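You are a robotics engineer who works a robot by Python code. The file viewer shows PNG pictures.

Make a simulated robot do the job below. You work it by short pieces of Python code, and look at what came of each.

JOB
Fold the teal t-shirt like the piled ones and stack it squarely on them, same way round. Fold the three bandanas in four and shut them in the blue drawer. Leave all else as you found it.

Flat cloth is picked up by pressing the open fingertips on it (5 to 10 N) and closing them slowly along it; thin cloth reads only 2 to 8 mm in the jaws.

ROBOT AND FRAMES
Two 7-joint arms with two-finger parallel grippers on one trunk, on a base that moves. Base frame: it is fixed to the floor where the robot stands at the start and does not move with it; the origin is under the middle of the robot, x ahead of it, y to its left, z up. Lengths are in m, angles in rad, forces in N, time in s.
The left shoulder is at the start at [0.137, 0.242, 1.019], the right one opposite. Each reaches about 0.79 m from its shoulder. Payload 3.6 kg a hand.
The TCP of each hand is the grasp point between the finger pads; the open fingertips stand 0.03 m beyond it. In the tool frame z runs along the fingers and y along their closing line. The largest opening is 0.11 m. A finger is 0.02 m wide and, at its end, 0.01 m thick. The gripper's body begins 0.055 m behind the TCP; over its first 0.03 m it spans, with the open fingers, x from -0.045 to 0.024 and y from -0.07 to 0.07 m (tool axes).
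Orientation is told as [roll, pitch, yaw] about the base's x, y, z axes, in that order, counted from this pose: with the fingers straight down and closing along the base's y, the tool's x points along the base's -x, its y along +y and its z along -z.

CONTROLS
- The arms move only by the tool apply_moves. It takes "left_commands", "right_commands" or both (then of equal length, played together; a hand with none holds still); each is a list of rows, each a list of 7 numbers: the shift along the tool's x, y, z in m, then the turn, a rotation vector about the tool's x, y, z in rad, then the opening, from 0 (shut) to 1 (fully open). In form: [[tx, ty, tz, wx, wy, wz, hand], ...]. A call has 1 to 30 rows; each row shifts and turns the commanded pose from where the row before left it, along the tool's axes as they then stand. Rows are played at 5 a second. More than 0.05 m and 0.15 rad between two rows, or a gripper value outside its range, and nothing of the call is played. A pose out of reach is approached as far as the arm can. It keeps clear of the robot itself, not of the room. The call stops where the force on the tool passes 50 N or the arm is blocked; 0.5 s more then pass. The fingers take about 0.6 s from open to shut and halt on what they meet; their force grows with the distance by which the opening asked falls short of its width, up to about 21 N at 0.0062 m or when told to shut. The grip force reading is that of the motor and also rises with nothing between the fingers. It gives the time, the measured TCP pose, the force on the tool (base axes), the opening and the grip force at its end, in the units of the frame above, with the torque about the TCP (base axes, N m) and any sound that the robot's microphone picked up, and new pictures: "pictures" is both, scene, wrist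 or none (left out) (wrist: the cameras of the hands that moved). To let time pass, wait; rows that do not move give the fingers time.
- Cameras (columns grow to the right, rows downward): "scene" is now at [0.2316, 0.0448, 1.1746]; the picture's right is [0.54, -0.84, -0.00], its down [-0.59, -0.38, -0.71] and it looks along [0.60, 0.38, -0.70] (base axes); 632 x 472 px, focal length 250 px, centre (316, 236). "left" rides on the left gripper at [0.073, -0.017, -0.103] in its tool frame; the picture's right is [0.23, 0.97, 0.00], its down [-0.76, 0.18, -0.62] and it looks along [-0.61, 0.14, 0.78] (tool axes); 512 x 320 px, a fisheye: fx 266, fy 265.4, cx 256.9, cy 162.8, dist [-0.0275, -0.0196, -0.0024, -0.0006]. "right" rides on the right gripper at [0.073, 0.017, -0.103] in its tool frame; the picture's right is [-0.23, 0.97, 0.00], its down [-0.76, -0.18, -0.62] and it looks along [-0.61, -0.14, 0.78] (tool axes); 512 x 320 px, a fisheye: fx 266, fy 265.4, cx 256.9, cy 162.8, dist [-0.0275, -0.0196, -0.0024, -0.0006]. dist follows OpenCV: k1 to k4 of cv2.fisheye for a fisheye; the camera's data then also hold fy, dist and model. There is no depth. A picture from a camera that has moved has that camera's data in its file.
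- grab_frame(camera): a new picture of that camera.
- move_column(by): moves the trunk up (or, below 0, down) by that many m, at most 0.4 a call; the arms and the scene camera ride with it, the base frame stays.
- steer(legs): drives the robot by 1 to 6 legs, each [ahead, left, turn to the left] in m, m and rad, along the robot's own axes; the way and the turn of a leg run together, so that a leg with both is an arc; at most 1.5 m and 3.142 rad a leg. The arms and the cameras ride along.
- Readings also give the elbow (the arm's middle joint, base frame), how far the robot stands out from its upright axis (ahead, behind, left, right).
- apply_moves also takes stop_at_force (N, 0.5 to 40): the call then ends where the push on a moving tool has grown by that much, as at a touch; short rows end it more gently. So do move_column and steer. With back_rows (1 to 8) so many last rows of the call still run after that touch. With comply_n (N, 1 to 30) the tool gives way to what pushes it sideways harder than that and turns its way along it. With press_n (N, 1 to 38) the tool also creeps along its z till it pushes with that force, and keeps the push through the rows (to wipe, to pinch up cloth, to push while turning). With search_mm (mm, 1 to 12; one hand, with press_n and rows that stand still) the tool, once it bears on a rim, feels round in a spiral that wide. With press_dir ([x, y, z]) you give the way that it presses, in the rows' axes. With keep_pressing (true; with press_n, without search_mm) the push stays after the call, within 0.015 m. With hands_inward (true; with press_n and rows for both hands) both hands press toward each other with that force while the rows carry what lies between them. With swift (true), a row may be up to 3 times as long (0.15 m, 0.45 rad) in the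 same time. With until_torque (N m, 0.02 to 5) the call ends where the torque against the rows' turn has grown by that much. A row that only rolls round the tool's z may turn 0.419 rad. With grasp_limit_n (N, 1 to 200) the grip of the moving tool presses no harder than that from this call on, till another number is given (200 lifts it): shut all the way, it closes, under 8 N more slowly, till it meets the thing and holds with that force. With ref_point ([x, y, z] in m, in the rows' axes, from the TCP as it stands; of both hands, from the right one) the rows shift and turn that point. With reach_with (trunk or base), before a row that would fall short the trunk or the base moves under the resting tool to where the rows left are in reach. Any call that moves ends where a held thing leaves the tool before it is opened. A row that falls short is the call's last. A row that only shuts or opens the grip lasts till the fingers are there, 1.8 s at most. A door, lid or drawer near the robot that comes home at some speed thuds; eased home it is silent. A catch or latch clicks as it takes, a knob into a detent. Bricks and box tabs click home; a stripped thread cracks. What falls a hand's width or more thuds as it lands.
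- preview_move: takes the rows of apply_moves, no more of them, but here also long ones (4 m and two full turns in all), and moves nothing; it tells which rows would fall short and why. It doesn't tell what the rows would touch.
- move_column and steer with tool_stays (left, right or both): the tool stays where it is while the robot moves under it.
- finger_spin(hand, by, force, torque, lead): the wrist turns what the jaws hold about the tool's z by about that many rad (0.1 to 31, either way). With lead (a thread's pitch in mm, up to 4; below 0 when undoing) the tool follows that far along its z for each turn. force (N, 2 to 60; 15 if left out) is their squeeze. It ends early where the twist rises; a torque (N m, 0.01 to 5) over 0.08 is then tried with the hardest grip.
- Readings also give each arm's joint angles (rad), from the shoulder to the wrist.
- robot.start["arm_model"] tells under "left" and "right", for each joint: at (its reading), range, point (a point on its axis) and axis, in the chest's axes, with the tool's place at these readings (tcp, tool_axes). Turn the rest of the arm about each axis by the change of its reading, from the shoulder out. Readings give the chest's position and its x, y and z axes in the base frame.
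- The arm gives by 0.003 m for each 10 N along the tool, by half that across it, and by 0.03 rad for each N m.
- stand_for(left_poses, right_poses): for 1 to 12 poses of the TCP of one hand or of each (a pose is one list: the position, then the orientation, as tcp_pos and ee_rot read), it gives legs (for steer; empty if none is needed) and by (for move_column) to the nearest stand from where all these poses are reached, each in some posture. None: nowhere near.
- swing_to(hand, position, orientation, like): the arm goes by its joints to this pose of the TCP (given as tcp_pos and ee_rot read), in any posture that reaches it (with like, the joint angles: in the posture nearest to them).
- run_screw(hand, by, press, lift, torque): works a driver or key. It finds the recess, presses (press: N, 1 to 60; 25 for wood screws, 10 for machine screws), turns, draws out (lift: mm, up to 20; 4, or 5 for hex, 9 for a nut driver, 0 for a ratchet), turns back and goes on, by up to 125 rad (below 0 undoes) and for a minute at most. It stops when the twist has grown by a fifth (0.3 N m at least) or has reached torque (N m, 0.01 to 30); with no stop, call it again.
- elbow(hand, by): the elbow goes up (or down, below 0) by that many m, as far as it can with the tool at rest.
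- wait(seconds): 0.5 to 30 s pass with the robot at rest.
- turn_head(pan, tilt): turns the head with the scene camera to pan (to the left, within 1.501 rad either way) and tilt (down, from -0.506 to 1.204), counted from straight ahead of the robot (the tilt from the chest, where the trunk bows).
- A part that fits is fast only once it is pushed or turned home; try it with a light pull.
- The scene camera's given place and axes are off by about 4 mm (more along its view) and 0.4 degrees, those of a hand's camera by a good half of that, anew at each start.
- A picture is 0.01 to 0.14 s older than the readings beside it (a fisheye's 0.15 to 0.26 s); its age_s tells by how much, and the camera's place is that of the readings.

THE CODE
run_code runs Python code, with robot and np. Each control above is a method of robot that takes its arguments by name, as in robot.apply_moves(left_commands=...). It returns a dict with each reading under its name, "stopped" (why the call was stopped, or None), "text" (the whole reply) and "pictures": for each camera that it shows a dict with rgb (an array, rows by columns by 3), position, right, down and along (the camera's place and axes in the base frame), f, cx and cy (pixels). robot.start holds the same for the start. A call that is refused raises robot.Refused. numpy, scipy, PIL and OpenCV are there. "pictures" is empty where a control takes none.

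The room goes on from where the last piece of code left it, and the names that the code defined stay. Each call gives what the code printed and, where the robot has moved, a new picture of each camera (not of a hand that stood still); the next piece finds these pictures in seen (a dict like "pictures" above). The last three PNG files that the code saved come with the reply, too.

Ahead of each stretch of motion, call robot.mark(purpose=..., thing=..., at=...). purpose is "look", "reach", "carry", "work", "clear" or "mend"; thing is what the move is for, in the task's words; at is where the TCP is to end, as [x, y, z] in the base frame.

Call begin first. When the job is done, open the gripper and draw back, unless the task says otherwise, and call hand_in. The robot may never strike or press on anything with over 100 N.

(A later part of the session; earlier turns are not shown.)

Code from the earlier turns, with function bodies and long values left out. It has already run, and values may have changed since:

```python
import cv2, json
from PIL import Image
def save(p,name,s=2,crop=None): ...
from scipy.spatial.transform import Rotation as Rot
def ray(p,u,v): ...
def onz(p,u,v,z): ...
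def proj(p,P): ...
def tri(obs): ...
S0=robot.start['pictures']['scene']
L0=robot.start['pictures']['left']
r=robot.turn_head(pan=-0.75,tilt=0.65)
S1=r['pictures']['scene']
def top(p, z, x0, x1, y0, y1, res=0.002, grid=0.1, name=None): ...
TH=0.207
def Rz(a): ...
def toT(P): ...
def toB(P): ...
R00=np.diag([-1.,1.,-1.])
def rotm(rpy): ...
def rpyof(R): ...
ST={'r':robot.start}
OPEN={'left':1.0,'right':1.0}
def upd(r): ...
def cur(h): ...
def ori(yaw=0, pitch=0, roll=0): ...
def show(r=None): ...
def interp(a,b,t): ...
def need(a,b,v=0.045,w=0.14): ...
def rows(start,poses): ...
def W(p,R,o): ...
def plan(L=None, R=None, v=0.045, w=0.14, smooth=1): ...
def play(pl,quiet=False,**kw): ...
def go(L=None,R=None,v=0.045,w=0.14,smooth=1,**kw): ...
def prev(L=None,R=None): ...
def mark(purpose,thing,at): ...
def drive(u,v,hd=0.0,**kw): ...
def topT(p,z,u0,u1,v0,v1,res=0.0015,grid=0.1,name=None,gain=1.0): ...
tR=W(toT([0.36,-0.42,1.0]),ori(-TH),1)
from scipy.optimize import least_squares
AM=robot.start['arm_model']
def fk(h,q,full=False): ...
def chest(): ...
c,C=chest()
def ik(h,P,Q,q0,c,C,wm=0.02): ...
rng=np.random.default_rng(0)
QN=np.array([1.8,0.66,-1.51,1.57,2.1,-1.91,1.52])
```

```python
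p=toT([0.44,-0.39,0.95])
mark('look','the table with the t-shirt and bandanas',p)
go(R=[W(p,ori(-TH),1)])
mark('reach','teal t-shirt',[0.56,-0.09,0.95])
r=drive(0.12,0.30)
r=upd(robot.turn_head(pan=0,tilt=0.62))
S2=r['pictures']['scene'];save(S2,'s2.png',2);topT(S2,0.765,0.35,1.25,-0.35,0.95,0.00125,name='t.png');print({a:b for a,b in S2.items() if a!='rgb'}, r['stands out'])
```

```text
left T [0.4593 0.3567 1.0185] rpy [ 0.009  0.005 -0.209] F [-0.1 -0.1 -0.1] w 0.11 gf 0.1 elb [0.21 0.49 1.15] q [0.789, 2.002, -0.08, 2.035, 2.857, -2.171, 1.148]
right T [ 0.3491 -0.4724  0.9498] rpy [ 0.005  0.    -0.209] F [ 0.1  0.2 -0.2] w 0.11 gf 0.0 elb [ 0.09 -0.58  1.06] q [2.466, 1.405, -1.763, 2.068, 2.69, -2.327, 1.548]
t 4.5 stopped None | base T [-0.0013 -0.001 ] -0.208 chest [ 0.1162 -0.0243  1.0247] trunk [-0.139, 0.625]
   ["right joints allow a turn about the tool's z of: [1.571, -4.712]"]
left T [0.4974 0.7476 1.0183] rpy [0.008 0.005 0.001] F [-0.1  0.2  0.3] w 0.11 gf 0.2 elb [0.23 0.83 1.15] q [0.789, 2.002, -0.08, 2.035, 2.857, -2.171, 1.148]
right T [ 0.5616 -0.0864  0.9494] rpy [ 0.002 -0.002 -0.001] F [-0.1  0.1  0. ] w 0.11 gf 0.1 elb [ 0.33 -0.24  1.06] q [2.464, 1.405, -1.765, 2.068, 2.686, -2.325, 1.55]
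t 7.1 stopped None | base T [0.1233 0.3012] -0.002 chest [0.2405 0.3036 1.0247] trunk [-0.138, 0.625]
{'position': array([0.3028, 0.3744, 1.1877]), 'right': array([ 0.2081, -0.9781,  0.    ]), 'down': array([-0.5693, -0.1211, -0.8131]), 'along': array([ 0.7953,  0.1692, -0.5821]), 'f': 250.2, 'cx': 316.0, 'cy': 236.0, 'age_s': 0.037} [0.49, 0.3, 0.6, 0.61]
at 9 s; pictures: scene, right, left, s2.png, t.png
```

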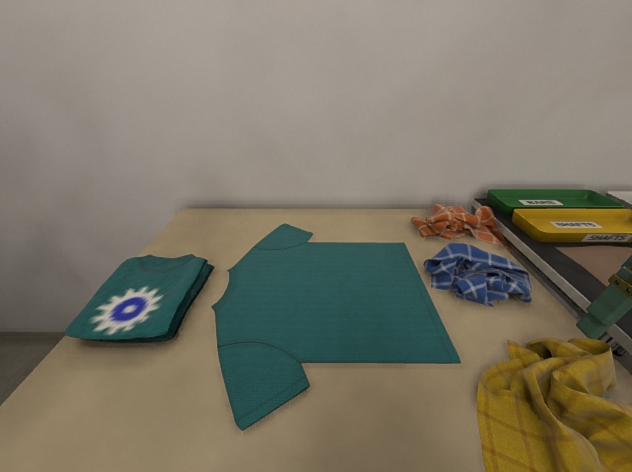

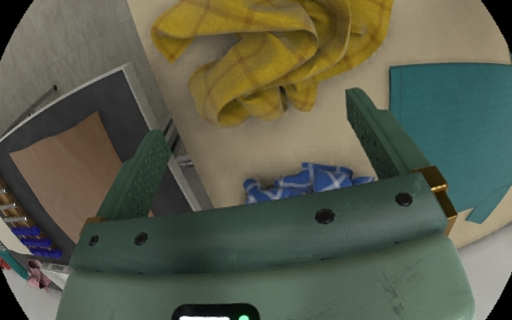

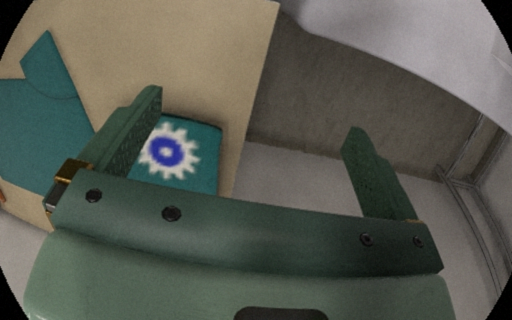

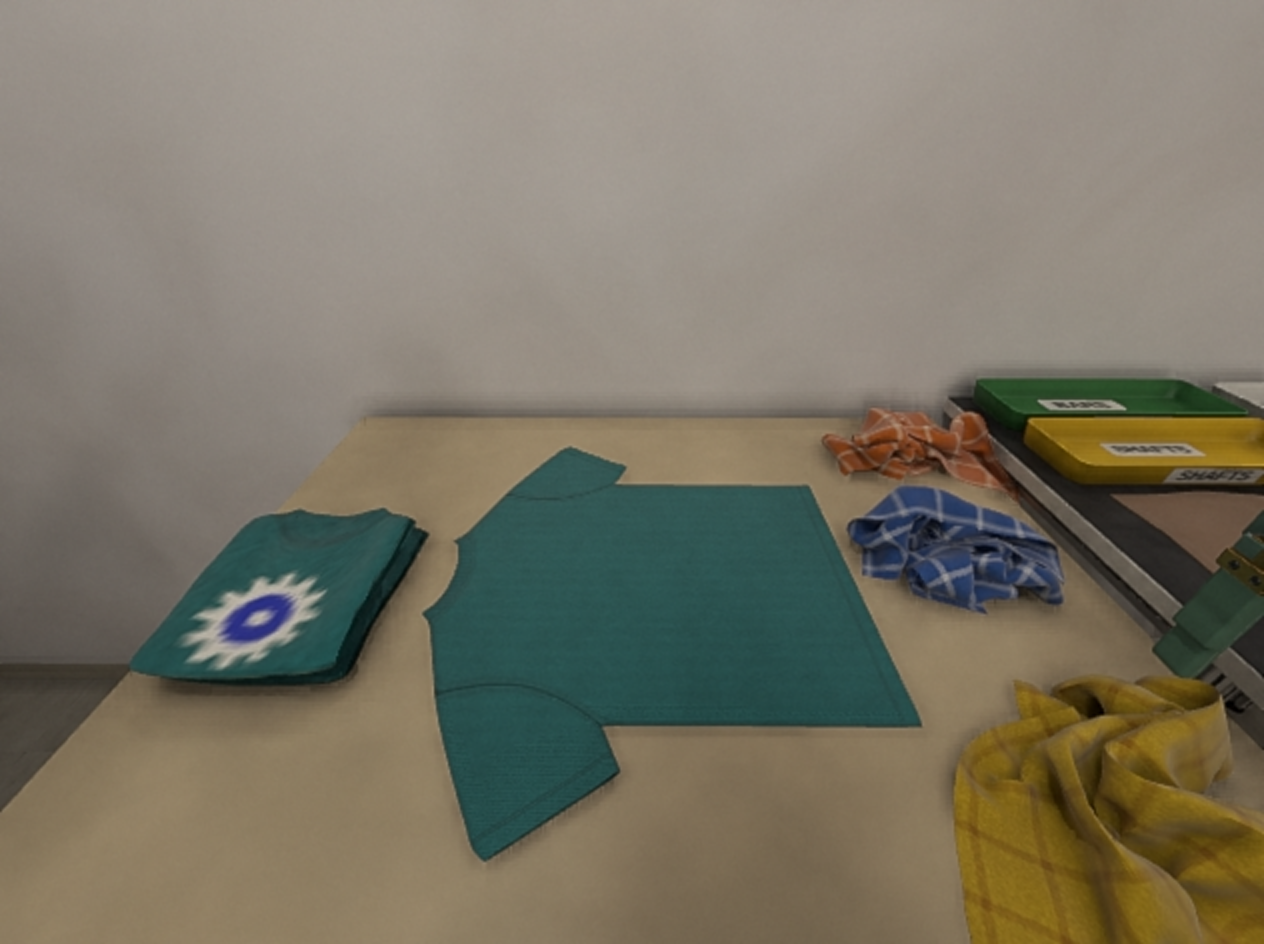

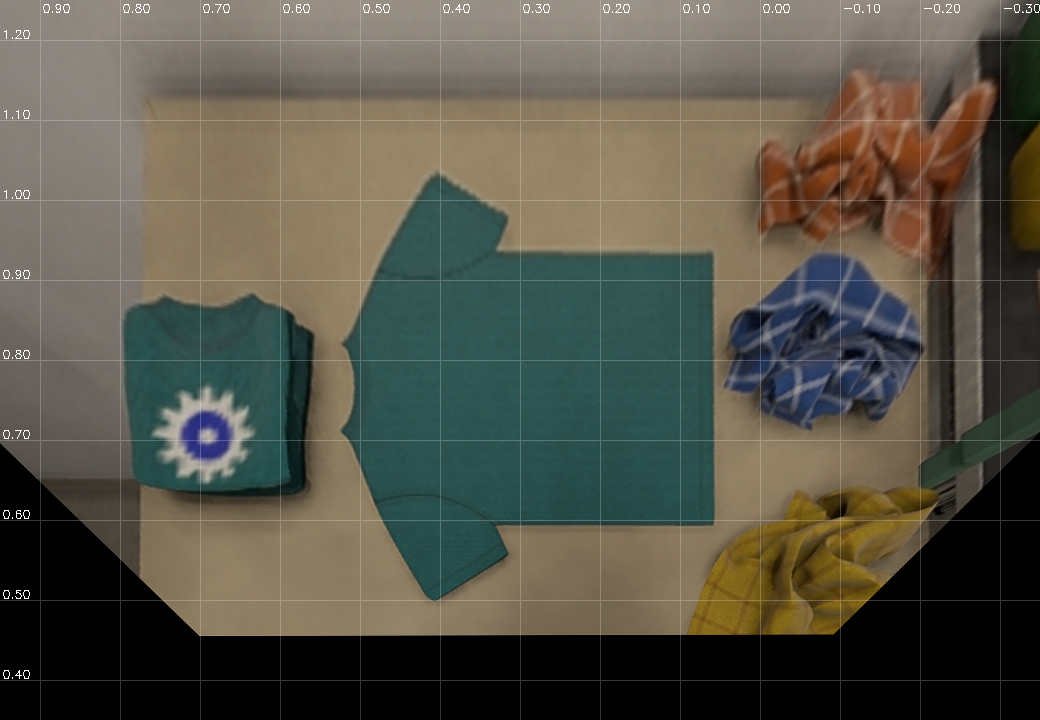

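```python
L2=seen['left'];R2=seen['right']
def avg(cam,n=6):
    ps=[robot.grab_frame(camera=cam)['pictures'][cam] for _ in range(n)]
    p=dict(ps[-1]);p['rgb']=np.mean([q['rgb'].astype(float) for q in ps],0).round().astype(np.uint8);return p
S2=avg('scene');L2=avg('left')
def zoom(p,crop,s,name,gain=1.0):
    im=np.clip(p['rgb'][crop[1]:crop[3],crop[0]:crop[2]]*float(gain),0,255).astype(np.uint8)
    im=cv2.resize(im,None,fx=s,fy=s,interpolation=cv2.INTER_CUBIC)
    for x in range(int(np.ceil(crop[0]/20)*20),crop[2],20):
        j=int((x-crop[0]+0.5)*s);cv2.line(im,(j,0),(j,8),(255,255,255),1);cv2.putText(im,str(x),(j+2,18),0,0.4,(255,255,255),1)
    for y in range(int(np.ceil(crop[1]/20)*20),crop[3],20):
        i=int((y-crop[1]+0.5)*s);cv2.line(im,(0,i),(8,i),(255,255,255),1);cv2.putText(im,str(y),(10,i+4),0,0.4,(255,255,255),1)
    Image.fromarray(im).save(name)
zoom(S2,(50,235,250,360),6,'a.png',1.8)
zoom(L2,(90,85,260,210),6,'b.png',1.8)
zoom(S0,(110,130,240,205),8,'c.png',1.8)
def triT(o): X,e=tri(o);return toT(X),e
print('gear centre',triT([(S2,129.5,309),(L2,165.5,151.5)]),triT([(S2,129.5,309),(L0,414,185)]))
print('sleeve tip',triT([(S2,242,430),(L2,48,30),(S0,186.5,239),(L0,293.5,73)]))
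print('hem near',triT([(S2,460,362.5),(R2,390,66),(S0,346,250.5)]))
```

```text
gear centre (array([0.6712, 0.6493, 0.8106]), [0.0022, 0.0022]) (array([0.6121, 0.5854, 0.8828]), [0.0025, 0.0025])
sleeve tip (array([0.499 , 0.4069, 0.7766]), [0.0037, 0.0007, 0.0003, 0.0031])
hem near (array([0.5953, 0.0644, 0.7739]), [0.0047, 0.0045, 0.0003])
at 9 s; pictures: a.png, b.png, c.png
```

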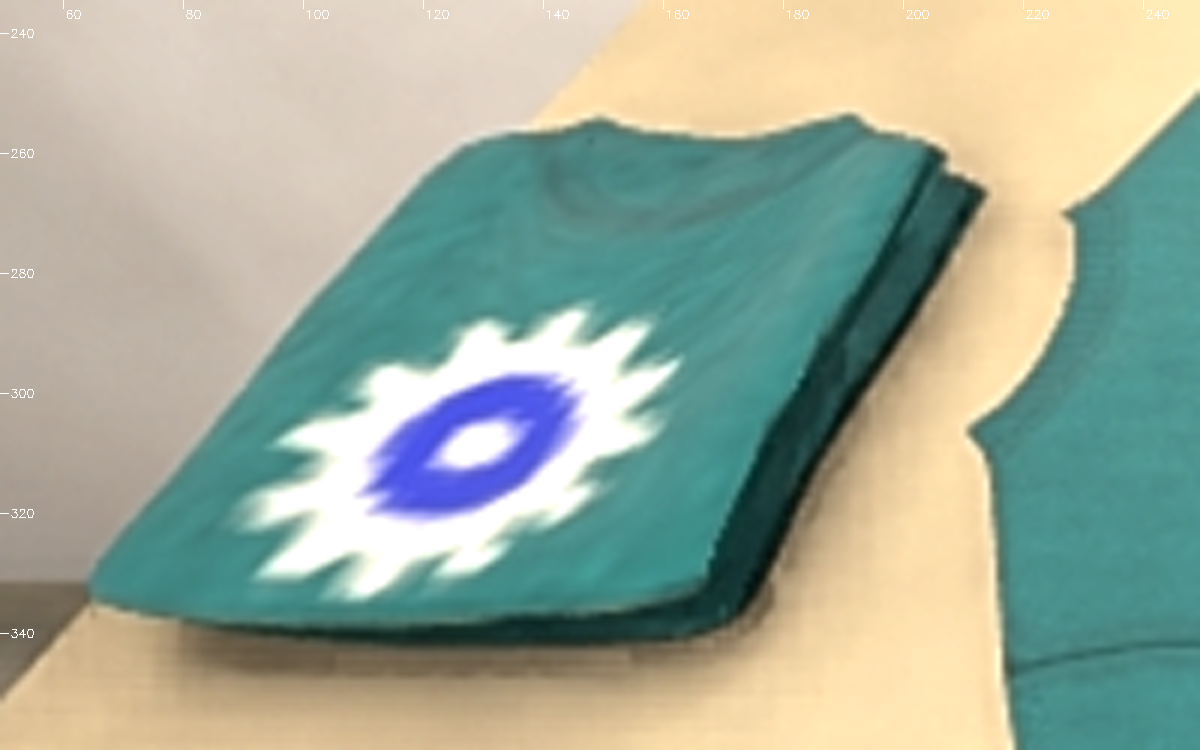

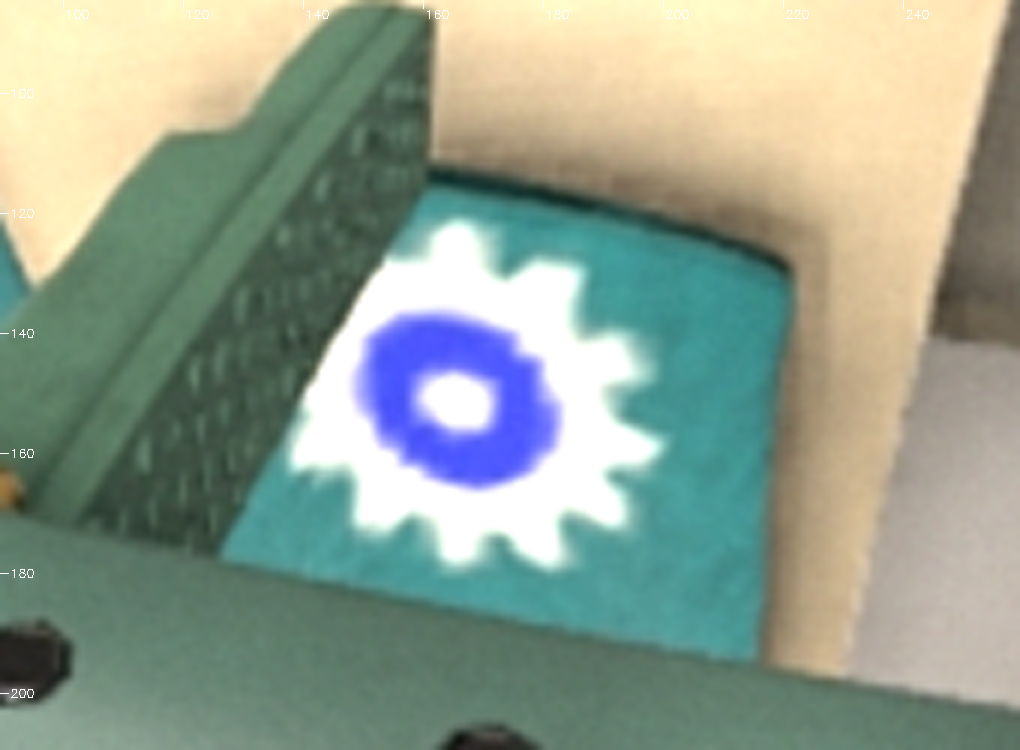

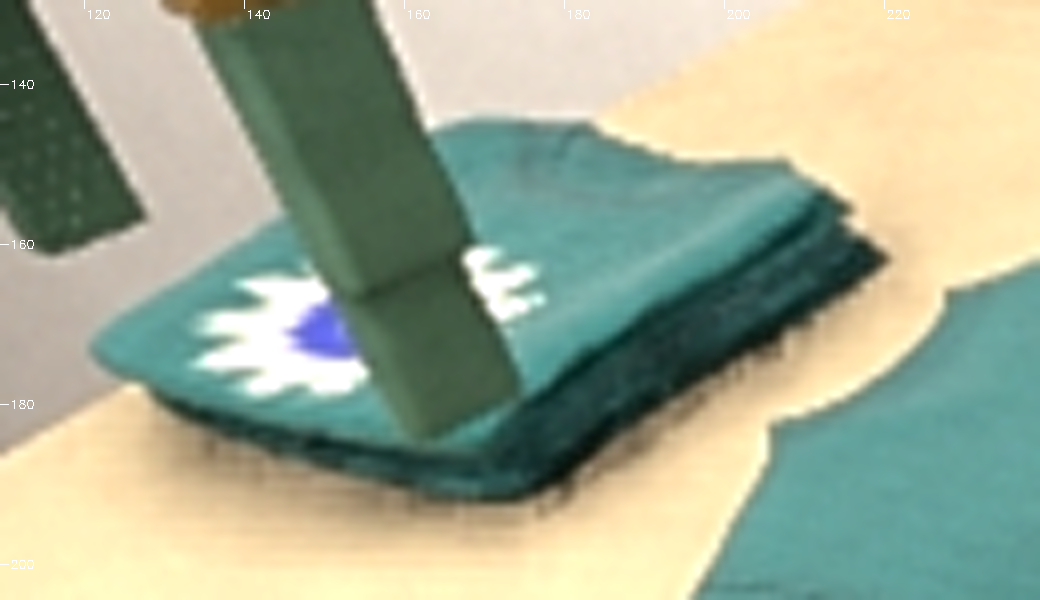

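```python
topT(S2,0.811,0.5,0.95,0.45,0.85,0.0005,0.05,'a.png',1.5)
topT(S2,0.773,0.45,1.08,0.0,0.6,0.0007,0.05,'b.png',1.5)
topT(L2,0.811,0.5,0.95,0.45,0.85,0.0005,0.05,'c.png',1.5);
```

```text
at 9 s; pictures: a.png, b.png, c.png
```

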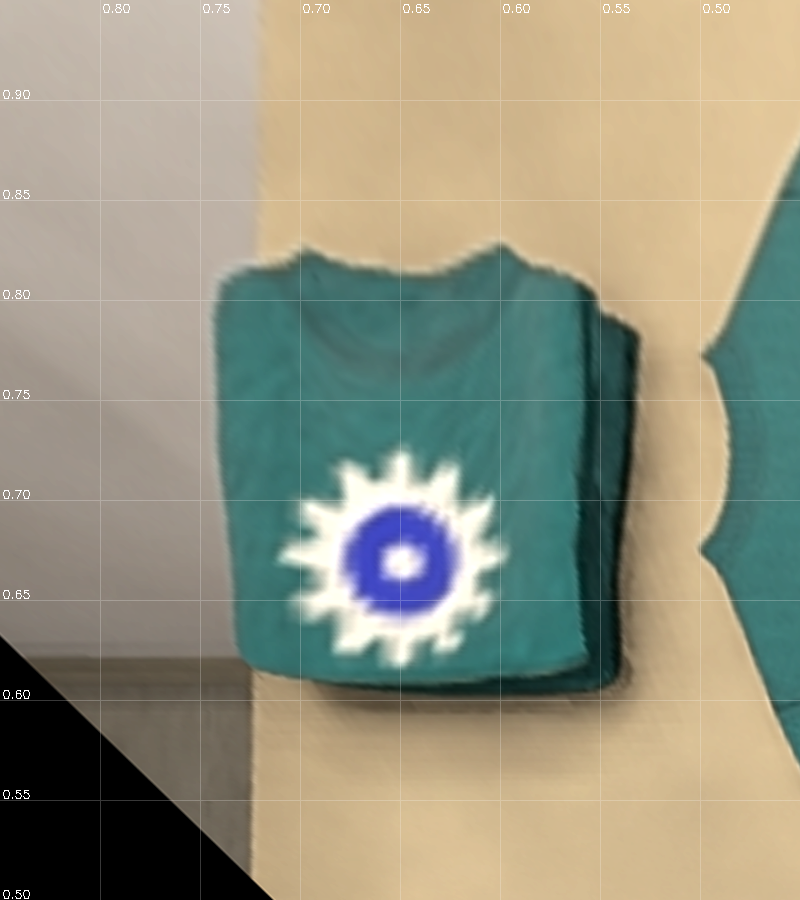

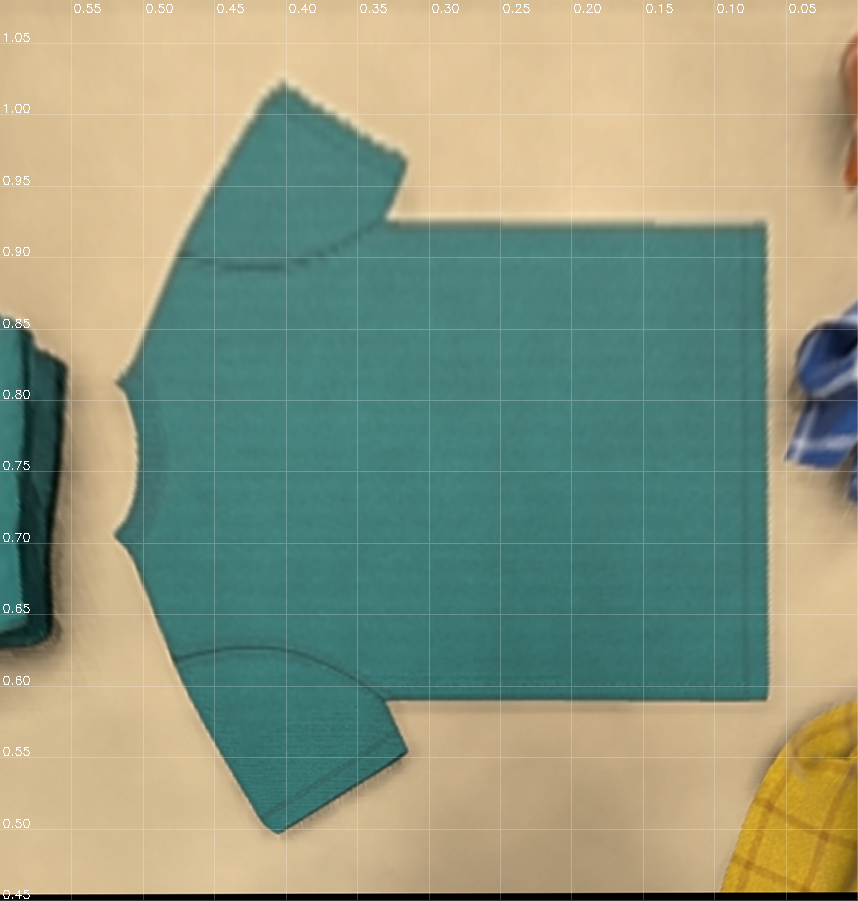

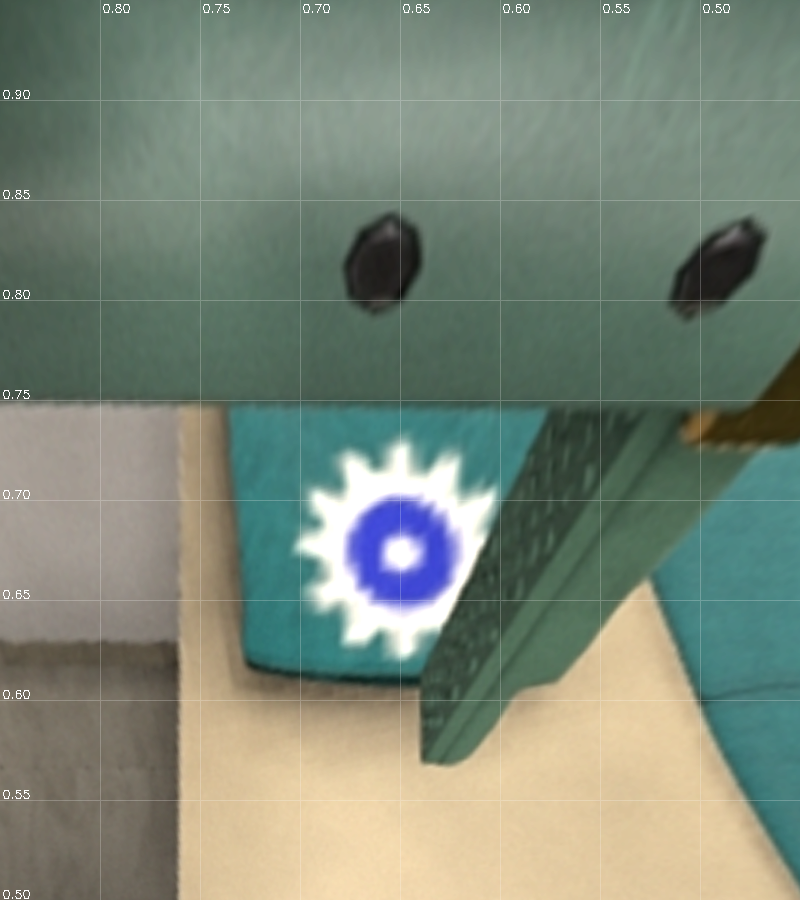

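```python
o1,d1=ray(S0,333/2,850/2);o2,d2=ray(S1,850/2,933/2);M=np.diag([1,-1,1]);o2=M@o2;d2=M@d2
A=np.c_[d1,-d2];t=np.linalg.lstsq(A,o2-o1,rcond=None)[0];print('body corner',o1+d1*t[0],o2+d2*t[1])
mark('look','the table with the t-shirt and bandanas',cur('right')[0])
r=upd(robot.turn_head(pan=0,tilt=1.05))
S3=avg('scene');save(S3,'a.png',2)
for pose in ([0.995,0.40,0.80],):
    for pit in(0,-0.3,0.3):
        print(pit,robot.stand_for(left_poses=[list(toB(pose))+[0,pit,TH]],right_poses=[list(toB([0.91,0.085,0.80]))+[0,pit,TH]]))
```

```text
body corner [0.2106 0.1177 1.0238] [0.2115 0.118  1.0239]
0 {'stopped': None, 'text': 'legs: [[0.225, 0.0, 0.0], [0.0, 0.0, -0.262]]\nby: 0.1', 'legs': [[0.225, 0.0, 0.0], [0.0, 0.0, -0.262]], 'by': 0.1, 'pictures': {}}
-0.3 {'stopped': None, 'text': 'legs: [[0.225, 0.0, 0.0], [0.0, 0.0, -0.262]]\nby: 0.1', 'legs': [[0.225, 0.0, 0.0], [0.0, 0.0, -0.262]], 'by': 0.1, 'pictures': {}}
0.3 {'stopped': None, 'text': 'legs: None\nby: None', 'legs': None, 'by': None, 'pictures': {}}
at 10 s; pictures: scene, a.png
```

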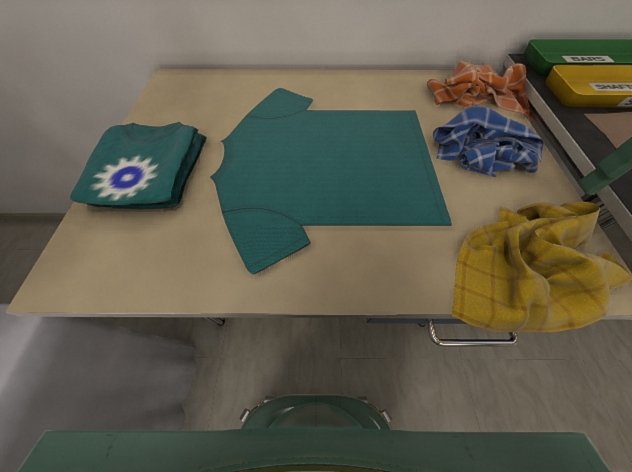

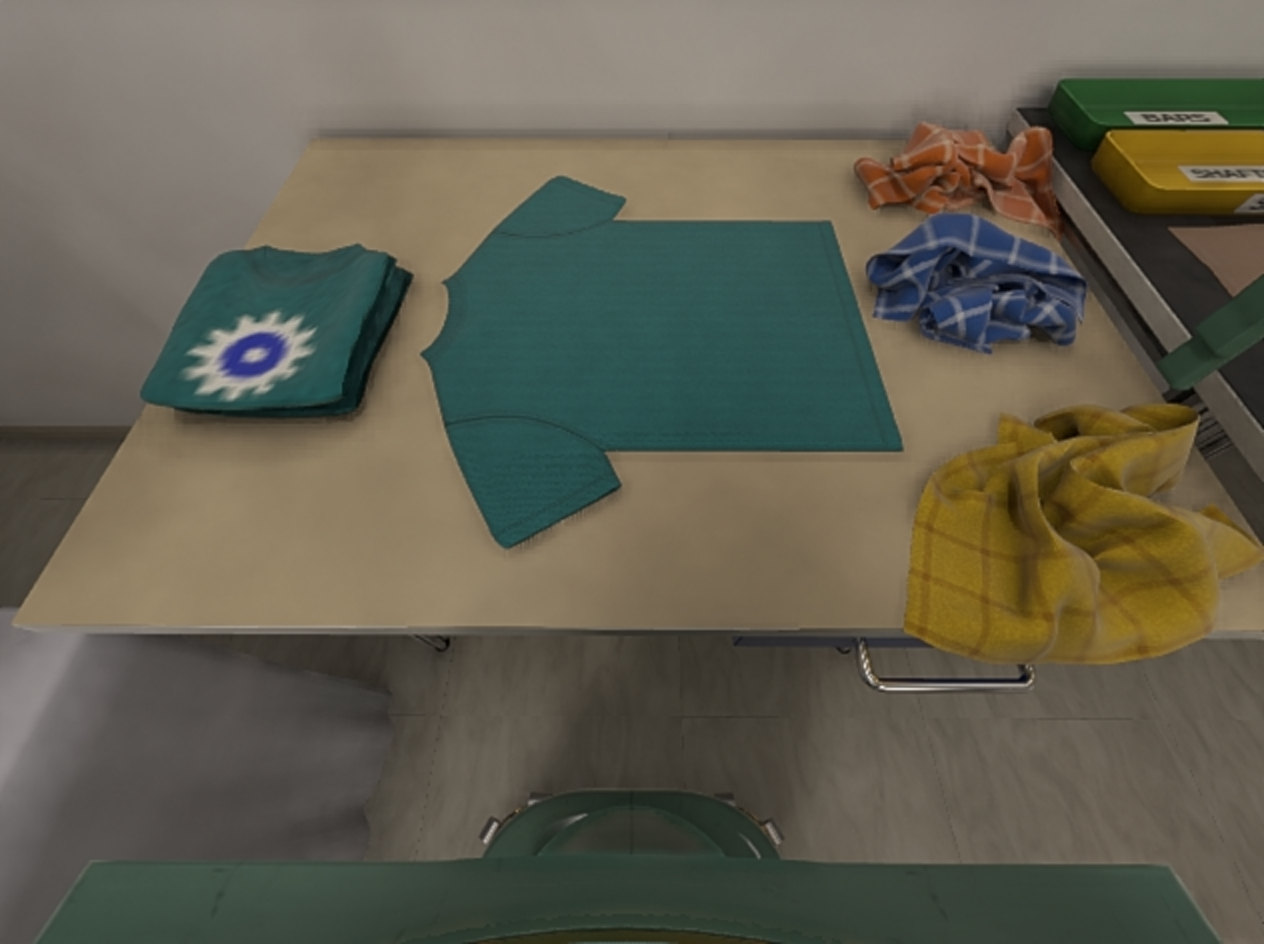

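```python
ZT=0.770
def tip(p,R,o,d=0.03): return W(np.array(p,float)-R[:,2]*d,R,o)   # pose whose fingertip centre is at p
def chestT(u,v,dz=0):
    r=ST['r'];b=r['robot x, y, heading'];c,C=chest()
    Rb=Rz(b[2]);cl=Rb.T@(c-np.array([b[0],b[1],0]));return cl+np.array([u,v,dz]),Rb.T@C
def test(h,poses,u,v,q0=None,dz=0):
    c,C=chestT(u,v,dz);q=QN if q0 is None else q0;lo,hi=np.array(AM[h]['range']).T
    for P in poses:
        q,e,er=ik(h,P[0],P[1],q,c,C,0.05)
        print(' ',h[0],P[0].round(3),'err %.3f %.2f'%(e,er),q.round(2),'marg %.2f'%np.minimum(q-lo,hi-q).min(),'elb',(c+C@fk(h,q,True)[2][3]).round(2))
for u in(0.2,0.25):
    print('base',u)
    test('left',[tip([0.528,0.40,ZT],ori(0,p),0) for p in(0,-0.25)]+[tip([0.81,0.40,ZT+.012],ori(0,p),0) for p in(0.4,0.6,0.8)]+[tip([0.99,0.40,ZT],ori(0,p),0) for p in(-0.2,-0.4)]+[tip([0.705,0.40,ZT+.015],ori(0,p),0) for p in(-0.6,)],u,0.25)
    test('right',[tip([0.603,0.1,ZT],ori(0,p),0) for p in(0,-0.3)]+[tip([0.735,0.1,ZT+.012],ori(0,p),0) for p in(0.6,0.9)]+[tip([0.912,0.1,ZT],ori(0,p),0) for p in(0,0.2)]+[tip([0.78,0.1,ZT+.015],ori(0,p),0) for p in(-0.6,)],u,0.25)
```

```text
base 0.2
  l [0.528 0.4   0.8  ] err 0.018 0.04 [ 2.    0.69 -1.81  2.51  2.03 -1.7   2.33] marg 0.00 elb [0.59 0.67 1.04]
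  l [0.521 0.4   0.799] err 0.052 0.11 [ 2.04  0.52 -1.88  2.51  1.86 -1.76  2.56] marg 0.00 elb [0.62 0.63 1.05]
  l [0.822 0.4   0.81 ] err 0.000 0.00 [ 1.83  0.24 -1.54  0.86  2.63 -2.36  1.53] marg 0.23 elb [0.64 0.54 1.  ]
  l [0.827 0.4   0.807] err 0.004 0.02 [ 1.8  -0.06 -1.42  0.21  2.86 -2.86  1.6 ] marg 0.00 elb [0.64 0.45 0.99]
  l [0.832 0.4   0.803] err 0.029 0.16 [ 1.76 -0.1  -1.42  0.11  2.86 -2.86  1.55] marg 0.00 elb [0.64 0.44 0.98]
  l [0.984 0.4   0.799] err 0.012 0.02 [ 1.79 -0.07 -0.95  0.21  1.37 -1.63  0.73] marg 0.18 elb [0.64 0.45 1.  ]
  l [0.978 0.4   0.798] err 0.000 0.00 [ 1.68  0.17 -1.16  0.76  1.4  -1.56  1.  ] marg 0.57 elb [0.64 0.52 0.96]
  l [0.688 0.4   0.81 ] err 0.000 0.00 [ 1.68  0.76 -1.55  2.42  1.43 -2.01  2.28] marg 0.10 elb [0.57 0.69 0.96]
  r [0.603 0.1   0.8  ] err 0.000 0.00 [ 1.94  0.78 -1.72  2.36  2.05 -1.76  2.14] marg 0.15 elb [ 0.58 -0.19  1.02]
  r [0.594 0.1   0.799] err 0.014 0.03 [ 1.89  0.74 -1.74  2.51  1.76 -1.88  2.4 ] marg 0.00 elb [ 0.59 -0.18  1.01]
  r [0.752 0.1   0.807] err 0.003 0.02 [ 1.82  0.4  -1.61  1.19  2.86 -2.41  1.75] marg 0.00 elb [ 0.63 -0.08  0.99]
  r [0.758 0.1   0.801] err 0.041 0.22 [ 1.68  0.37 -1.52  1.09  2.86 -2.47  1.77] marg 0.00 elb [ 0.63 -0.07  0.95]
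  r [0.912 0.1   0.8  ] err 0.000 0.00 [ 1.73  0.17 -1.2   0.71  1.88 -2.04  1.18] marg 0.57 elb [ 0.65 -0.01  0.98]
  r [0.918 0.1   0.799] err 0.017 0.04 [ 1.79 -0.06 -0.87  0.21  1.66 -2.18  0.99] marg 0.17 elb [0.65 0.05 1.  ]
  r [0.763 0.1   0.81 ] err 0.000 0.00 [ 1.6   0.74 -1.41  2.16  1.37 -1.87  1.97] marg 0.36 elb [ 0.58 -0.18  0.95]
base 0.25
  l [0.528 0.4   0.8  ] err 0.049 0.10 [ 2.05  0.54 -1.87  2.51  2.05 -1.62  2.42] marg 0.00 elb [0.66 0.63 1.05]
  l [0.521 0.4   0.799] err 0.078 0.16 [ 2.14  0.25 -1.96  2.51  1.9  -1.65  2.76] marg 0.00 elb [0.69 0.55 1.08]
  l [0.822 0.4   0.81 ] err 0.000 0.00 [ 1.88  0.41 -1.64  1.25  2.64 -2.19  1.62] marg 0.22 elb [0.68 0.59 1.01]
  l [0.827 0.4   0.807] err 0.005 0.03 [ 1.78  0.3  -1.53  1.    2.86 -2.53  1.76] marg 0.00 elb [0.69 0.56 0.98]
  l [0.832 0.4   0.803] err 0.030 0.16 [ 1.69  0.25 -1.46  0.87  2.86 -2.61  1.77] marg 0.00 elb [0.69 0.54 0.96]
  l [0.984 0.4   0.799] err 0.000 0.00 [ 1.7   0.22 -1.21  0.86  1.67 -1.82  1.15] marg 0.62 elb [0.69 0.54 0.97]
  l [0.978 0.4   0.798] err 0.000 0.00 [ 1.64  0.36 -1.24  1.19  1.48 -1.68  1.28] marg 0.76 elb [0.68 0.58 0.95]
  l [0.688 0.4   0.81 ] err 0.015 0.02 [ 1.78  0.71 -1.69  2.51  1.49 -2.07  2.49] marg 0.00 elb [0.64 0.68 0.98]
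  r [0.603 0.1   0.8  ] err 0.004 0.01 [ 1.97  0.76 -1.77  2.51  2.02 -1.73  2.29] marg 0.00 elb [ 0.63 -0.18  1.03]
  r [0.594 0.1   0.799] err 0.046 0.09 [ 1.95  0.61 -1.81  2.51  1.82 -1.87  2.53] marg 0.00 elb [ 0.66 -0.14  1.02]
  r [0.752 0.1   0.807] err 0.000 0.00 [ 1.91  0.51 -1.75  1.47  2.84 -2.17  1.71] marg 0.02 elb [ 0.67 -0.12  1.01]
  r [0.758 0.1   0.801] err 0.037 0.18 [ 1.72  0.5  -1.62  1.39  2.86 -2.29  1.79] marg 0.00 elb [ 0.67 -0.11  0.96]
  r [0.912 0.1   0.8  ] err 0.000 0.00 [ 1.76  0.38 -1.4   1.16  2.06 -1.99  1.42] marg 0.79 elb [ 0.68 -0.08  0.98]
  r [0.918 0.1   0.799] err 0.000 0.00 [ 1.76  0.21 -1.34  0.78  2.23 -2.23  1.36] marg 0.61 elb [ 0.7  -0.03  0.98]
  r [0.763 0.1   0.81 ] err 0.000 0.00 [ 1.64  0.78 -1.49  2.34  1.4  -1.96  2.16] marg 0.17 elb [ 0.62 -0.19  0.96]
at 10 s; pictures: none, as the robot has not moved
```

```python
mark('reach','teal t-shirt',cur('right')[0])
r=upd(robot.move_column(by=0.15,tool_stays='both'));show();print(r['chest axes'],r['stands out'],r['head pan, tilt'])
S4=avg('scene');print(toT(S4['position']))
for u in(0.22,0.28):
    print('base',u)
    test('left',[tip([0.528,0.40,ZT],ori(0,p),0) for p in(0,-0.25)]+[tip([0.81,0.40,ZT+.012],ori(0,p),0) for p in(0.4,0.6,0.8)]+[tip([0.99,0.40,ZT],ori(0,p),0) for p in(-0.2,-0.4)]+[tip([0.705,0.40,ZT+.015],ori(0,p),0) for p in(-0.6,)],u,0.25)
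    test('right',[tip([0.603,0.1,ZT],ori(0,p),0) for p in(0,-0.3)]+[tip([0.735,0.1,ZT+.012],ori(0,p),0) for p in(0.6,0.9)]+[tip([0.912,0.1,ZT],ori(0,p),0) for p in(0,0.2)]+[tip([0.78,0.1,ZT+.015],ori(0,p),0) for p in(-0.6,)],u,0.25)
```

```text
left T [0.4975 0.7478 1.0176] rpy [ 0.01   0.005 -0.004] F [-0.5 -0.2  0.2] w 0.11 gf 0.1 elb [0.23 0.86 1.2 ] q [0.077, 1.669, 0.14, 2.051, 2.302, -1.93, 1.11]
right T [ 0.5617 -0.0863  0.9491] rpy [-0.003 -0.002  0.   ] F [0.  0.2 0. ] w 0.11 gf 0.0 elb [ 0.31 -0.23  1.19] q [1.941, 1.285, -1.922, 1.923, 2.086, -1.691, 1.143]
t 12.8 stopped None | base T [0.1234 0.3013] -0.002 chest [0.1801 0.3038 1.1745] trunk [-0.288, 0.475]
[[0.9659, 0.204, -0.1596], [-0.2066, 0.9784, 0.0], [0.1561, 0.033, 0.9872]] [0.5, 0.3, 0.62, 0.6] [0.002, 1.051]
[0.2737 0.304  1.3097]
base 0.22
  l [0.528 0.4   0.8  ] err 0.000 0.00 [ 1.05  0.75 -1.55  2.26  1.5  -1.87  2.11] marg 0.26 elb [0.49 0.69 1.02]
  l [0.521 0.4   0.799] err 0.000 0.00 [ 0.65  0.74 -1.29  2.39  1.15 -2.12  2.13] marg 0.13 elb [0.42 0.68 0.96]
  l [0.822 0.4   0.81 ] err 0.024 0.05 [ 1.37 -0.07 -0.96  0.2   1.67 -2.07  0.94] marg 0.17 elb [0.59 0.45 1.08]
  l [0.827 0.4   0.807] err 0.055 0.11 [ 1.36 -0.07 -0.83  0.2   1.71 -2.28  1.05] marg 0.16 elb [0.59 0.45 1.08]
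  l [0.832 0.4   0.803] err 0.086 0.17 [ 1.34 -0.07 -0.78  0.2   1.87 -2.52  1.23] marg 0.16 elb [0.59 0.45 1.07]
  l [0.984 0.4   0.799] err 0.063 0.11 [ 1.39 -0.06 -1.04  0.2   1.25 -1.21  0.59] marg 0.16 elb [0.59 0.45 1.08]
  l [0.978 0.4   0.798] err 0.037 0.06 [ 1.36 -0.06 -1.06  0.2   1.12 -1.01  0.57] marg 0.17 elb [0.59 0.45 1.07]
  l [0.688 0.4   0.81 ] err 0.000 0.00 [ 0.48  0.49 -0.81  2.04  0.68 -1.81  1.47] marg 0.47 elb [0.4  0.62 0.91]
  r [0.603 0.1   0.8  ] err 0.000 0.00 [ 1.14  0.71 -1.5   2.03  1.58 -1.78  1.88] marg 0.49 elb [ 0.51 -0.17  1.03]
  r [0.594 0.1   0.799] err 0.000 0.00 [ 0.79  0.73 -1.27  2.22  1.15 -1.94  1.96] marg 0.30 elb [ 0.45 -0.18  0.97]
  r [0.752 0.1   0.807] err 0.003 0.01 [ 1.31 -0.05 -0.92  0.24  1.9  -2.4   1.17] marg 0.21 elb [0.59 0.05 1.06]
  r [0.758 0.1   0.801] err 0.048 0.09 [ 1.3  -0.05 -1.    0.19  2.33 -2.78  1.47] marg 0.09 elb [0.58 0.05 1.06]
  r [0.912 0.1   0.8  ] err 0.033 0.07 [ 1.39 -0.05 -1.02  0.2   1.39 -1.52  0.68] marg 0.17 elb [0.59 0.05 1.08]
  r [0.918 0.1   0.799] err 0.063 0.13 [ 1.39 -0.05 -0.92  0.2   1.41 -1.71  0.73] marg 0.16 elb [0.6  0.05 1.09]
  r [0.763 0.1   0.81 ] err 0.000 0.00 [ 0.75  0.51 -0.95  1.78  0.77 -1.62  1.44] marg 0.73 elb [ 0.47 -0.12  0.95]
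base 0.28
  l [0.528 0.4   0.8  ] err 0.000 0.00 [ 0.92  0.76 -1.57  2.42  1.42 -2.    2.28] marg 0.10 elb [0.52 0.69 0.99]
  l [0.521 0.4   0.799] err 0.000 0.00 [-0.19  0.35 -0.66  2.51  0.74 -2.33  1.55] marg 0.00 elb [0.28 0.59 0.88]
  l [0.822 0.4   0.81 ] err 0.000 0.00 [ 1.3   0.18 -1.29  0.75  2.09 -2.15  1.29] marg 0.58 elb [0.64 0.52 1.05]
  l [0.827 0.4   0.807] err 0.014 0.03 [ 1.32 -0.08 -0.86  0.21  1.81 -2.37  1.13] marg 0.17 elb [0.65 0.45 1.07]
  l [0.832 0.4   0.803] err 0.045 0.09 [ 1.31 -0.08 -0.83  0.2   2.   -2.62  1.32] marg 0.16 elb [0.65 0.45 1.06]
  l [0.984 0.4   0.799] err 0.019 0.03 [ 1.37 -0.07 -1.04  0.21  1.26 -1.29  0.63] marg 0.17 elb [0.65 0.45 1.08]
  l [0.978 0.4   0.798] err 0.000 0.00 [ 1.27  0.09 -1.17  0.58  1.16 -1.19  0.85] marg 0.50 elb [0.64 0.5  1.04]
  l [0.688 0.4   0.81 ] err 0.000 0.00 [ 0.26  0.46 -0.74  2.22  0.57 -1.89  1.45] marg 0.29 elb [0.4  0.62 0.89]
  r [0.603 0.1   0.8  ] err 0.000 0.00 [ 1.06  0.76 -1.53  2.22  1.52 -1.85  2.05] marg 0.29 elb [ 0.55 -0.18  1.02]
  r [0.594 0.1   0.799] err 0.000 0.00 [ 0.54  0.73 -1.17  2.38  1.07 -2.12  2.03] marg 0.14 elb [ 0.46 -0.18  0.94]
  r [0.752 0.1   0.807] err 0.000 0.00 [ 1.31  0.33 -1.51  1.03  2.43 -2.19  1.48] marg 0.43 elb [ 0.64 -0.06  1.05]
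  r [0.758 0.1   0.801] err 0.007 0.02 [ 1.26 -0.05 -1.18  0.2   2.56 -2.83  1.54] marg 0.03 elb [0.64 0.06 1.04]
  r [0.912 0.1   0.8  ] err 0.000 0.00 [ 1.29  0.11 -1.13  0.59  1.53 -1.69  0.95] marg 0.51 elb [0.65 0.   1.05]
  r [0.918 0.1   0.799] err 0.022 0.05 [ 1.37 -0.06 -0.93  0.2   1.46 -1.8   0.79] marg 0.17 elb [0.65 0.05 1.08]
  r [0.763 0.1   0.81 ] err 0.000 0.00 [ 0.54  0.52 -0.84  2.    0.71 -1.77  1.47] marg 0.51 elb [ 0.48 -0.12  0.92]
at 13 s; pictures: scene
```

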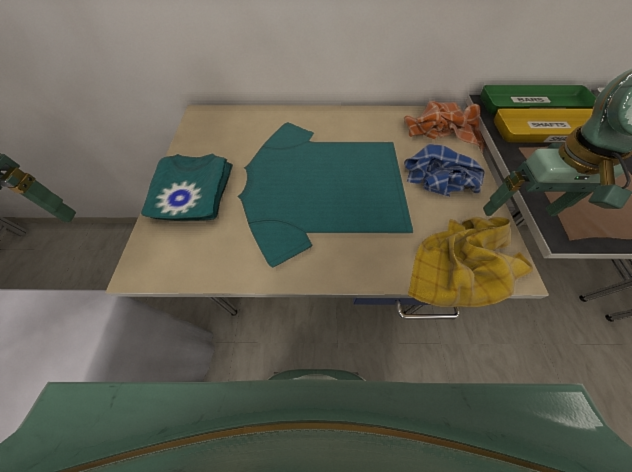

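```python
mark('reach','teal t-shirt',[0.71,-0.135,0.95])
r=drive(0.27,0.25)
S5=avg('scene');topT(S5,0.773,0.42,1.08,0.0,0.78,0.0008,0.05,'a.png',1.4)
def teal(p):
    im=p['rgb'].astype(float);return (im[...,1]-im[...,0])/(im.sum(2)+1)
def tealtop(p,z):
    im=topT(p,z,0.45,1.08,0.0,0.54,0.001,0).astype(float);m=((im[...,1]-im[...,0])>8)
    col=m[:,int((0.54-0.2)/0.001)];ii=np.where(col)[0];row=m[int((1.08-0.70)/0.001)];jj=np.where(row)[0]
    return np.round([1.08-ii.max()*0.001,1.08-ii.min()*0.001,0.54-jj.max()*0.001],3)
for z in(0.76,0.77,0.78):
    print(z,[tealtop(p,z) for p in(S2,S3,S4,S5)])
```

```text
left T [0.6433 0.6967 1.0187] rpy [ 0.01   0.005 -0.004] F [-0.2  0.2  0. ] w 0.11 gf 0.1 elb [0.38 0.8  1.2 ] q [0.077, 1.67, 0.14, 2.051, 2.304, -1.932, 1.11]
right T [ 0.7078 -0.1375  0.9494] rpy [ 0.006 -0.002 -0.001] F [-0.1  0.2 -0.1] w 0.11 gf 0.1 elb [ 0.46 -0.28  1.19] q [1.937, 1.286, -1.92, 1.918, 2.089, -1.686, 1.133]
t 15.2 stopped None | base T [0.2705 0.2549] 0.001 chest [0.3258 0.2527 1.1746] trunk [-0.288, 0.475]
0.76 [array([0.598, 0.939, 0.056]), array([0.602, 0.946, 0.053]), array([0.6  , 0.937, 0.058]), array([0.594, 0.934, 0.06 ])]
0.77 [array([0.592, 0.926, 0.062]), array([0.595, 0.93 , 0.06 ]), array([0.594, 0.925, 0.063]), array([0.591, 0.925, 0.064])]
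0.78 [array([0.587, 0.913, 0.068]), array([0.589, 0.915, 0.066]), array([0.588, 0.913, 0.067]), array([0.588, 0.915, 0.067])]
at 15 s; pictures: scene, right, left, a.png
```

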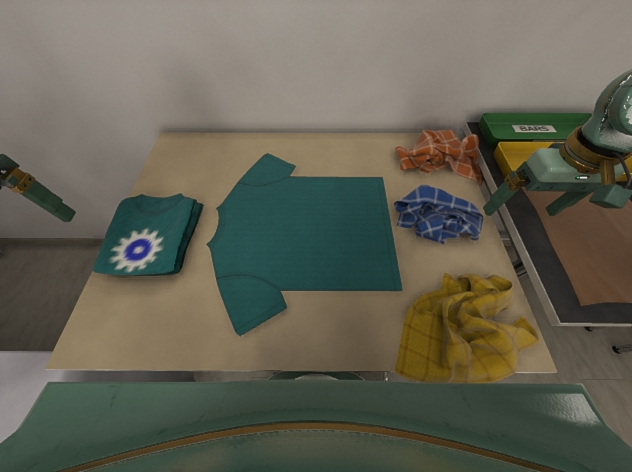

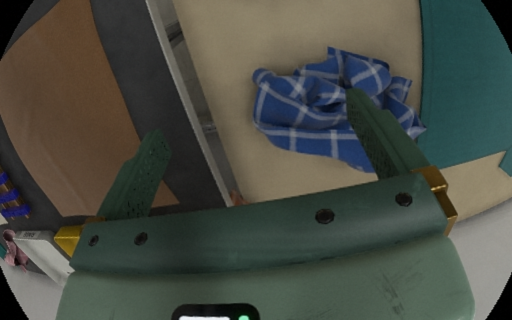

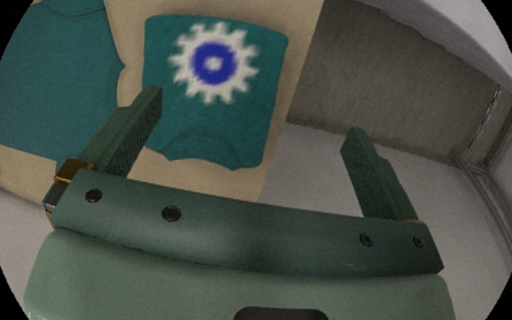

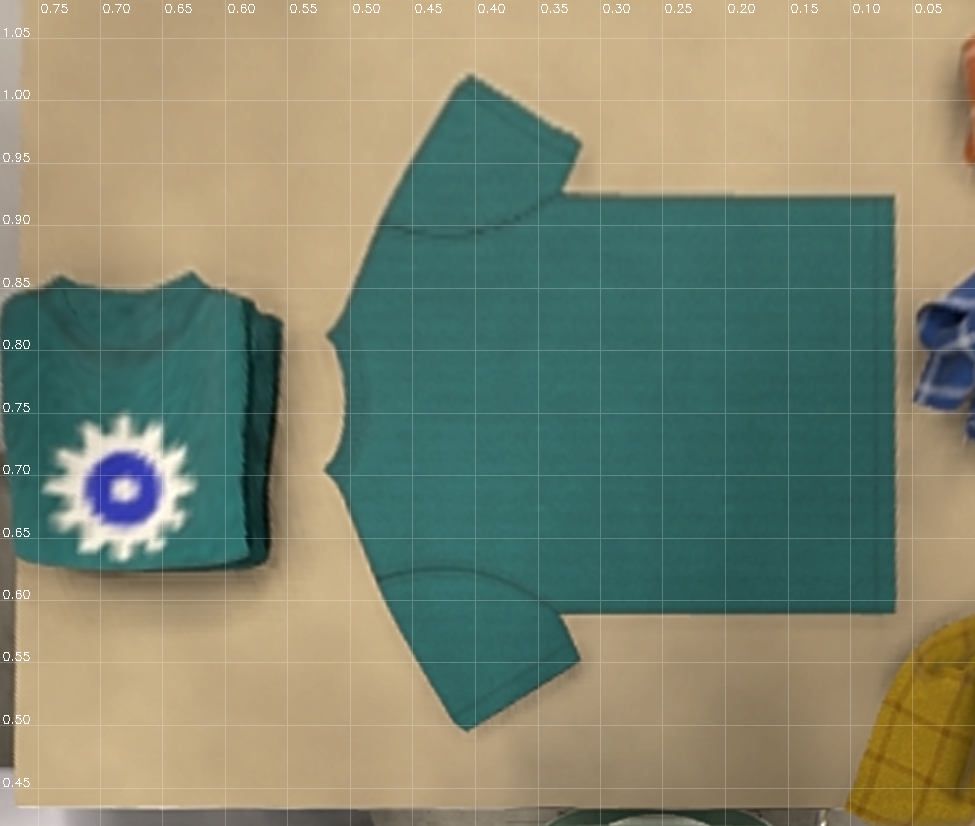

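```python
ZT=0.776
o=0.042/0.11
Lp=[tip([0.60,0.50,0.88],ori(0,0),0.6),tip([0.528,0.401,0.805],ori(0,0),o)]
Rp=[tip([0.64,0.06,0.875],ori(0,-0.1),0.6),tip([0.604,0.101,0.805],ori(0,-0.15),o)]
pv=prev(Lp,Rp)
if 'every row' in pv['text'] and 'short' not in pv['text']:
    mark('reach','teal t-shirt',Lp[-1][0])
    r=go(Lp,Rp,pictures='wrist')
```

```text
left hand would fall short: row 2 (row 2: joint 1, 2, 4 at its end (1 is at the shoulder); short by 0.038 m and 0.0 rad; another posture of the arm reaches the last pose; with reach_with the robot looks for a place from which the rows are in reach)
at 15 s; pictures: scene
```

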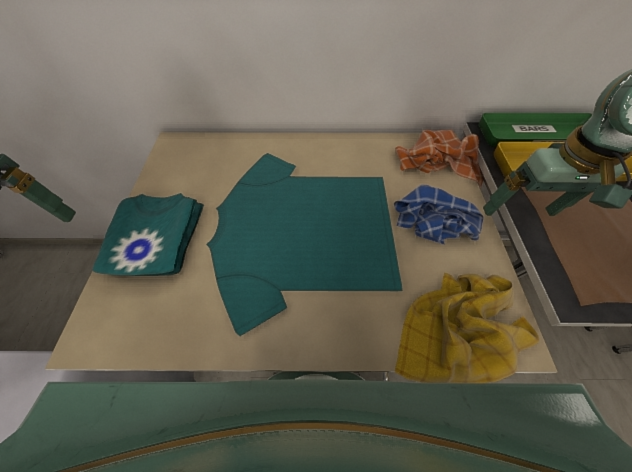

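```python
def swing(h,P,like=None):
    if like is None:
        b=ST['r']['robot x, y, heading'];c,C=chest()
        like=ik(h,toB(P[0]),Rz(TH)@P[1],QN,c,C,0.05)[0]
    r=upd(robot.swing_to(hand=h,position=[float(x) for x in toB(P[0])],orientation=[float(x) for x in rpyof(Rz(TH)@P[1])],like=[float(x) for x in like]));show();return r
mark('reach','teal t-shirt',Lp[-1][0])
swing('left',W([0.57,0.45,0.91],ori(),1))
Lp=[tip([0.535,0.41,0.84],ori(0,0),0.6),tip([0.528,0.401,0.805],ori(0,0),o)]
pv=prev(Lp,Rp)
if 'short' not in pv['text']:
    r=go(Lp,Rp)
```

```text
left T [0.5726 0.4496 0.909 ] rpy [ 0.     0.003 -0.001] F [-0.1  0.   0.1] w 0.11 gf 0.0 elb [0.54 0.74 1.13] q [1.564, 0.969, -1.721, 2.512, 1.84, -1.785, 2.115]
right T [ 0.7083 -0.1379  0.949 ] rpy [ 0.006 -0.002 -0.001] F [-0.   0.3  0.2] w 0.11 gf 0.0 elb [ 0.46 -0.28  1.18] q [1.929, 1.288, -1.908, 1.92, 2.089, -1.691, 1.136]
t 18.4 stopped None | base T [0.2705 0.2547] 0.001 chest [0.3264 0.2523 1.1741] trunk [-0.288, 0.475]
left hand would fall short: row 1 (row 1: joint 4 at its end (1 is at the shoulder); short by 0.054 m and 0.0 rad; another posture of the arm reaches the last pose; with reach_with the robot looks for a place from which the rows are in reach)
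at 18 s; pictures: scene, left
```

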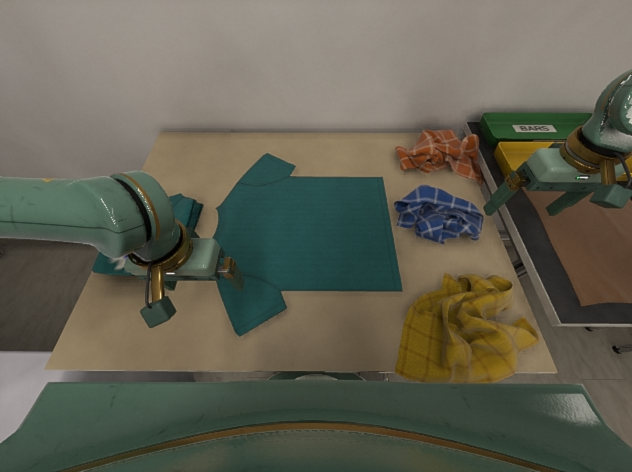

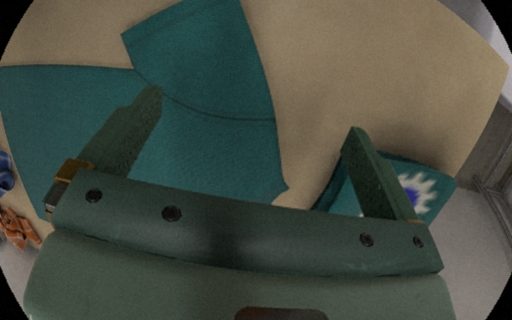

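```python
for Lp in ([tip([0.572,0.43,0.83],ori(0,0),0.6),tip([0.528,0.401,0.803],ori(0,0),o)],[tip([0.578,0.41,0.82],ori(0,0),0.6),tip([0.528,0.401,0.80],ori(0,0.05),o)]):
    pv=prev(Lp,Rp)
    if 'short' not in pv['text']:
        r=go(Lp,Rp);break
```

```text
every row is in reach
left T [0.5272 0.4009 0.8334] rpy [ 0.002  0.002 -0.003] F [-0.1 -0.1 -0.1] w 0.042 gf 0.0 elb [0.57 0.68 1.07] q [1.325, 0.737, -1.857, 2.471, 1.504, -1.787, 2.361]
right T [0.5998 0.1015 0.8346] rpy [-0.006 -0.152 -0.001] F [0.  0.1 0.1] w 0.042 gf 0.0 elb [ 0.6  -0.17  1.12] q [1.593, 0.688, -2.053, 2.353, 1.377, -1.546, 2.271]
t 20.5 stopped None | base T [0.2704 0.2548] 0.001 chest [0.3261 0.2524 1.1754] trunk [-0.288, 0.475]
   ["left joints allow a turn about the tool's z of: [5.411, -0.524]", "right joints allow a turn about the tool's z of: [0.698, -5.411]"]
at 21 s; pictures: scene, right, left
```

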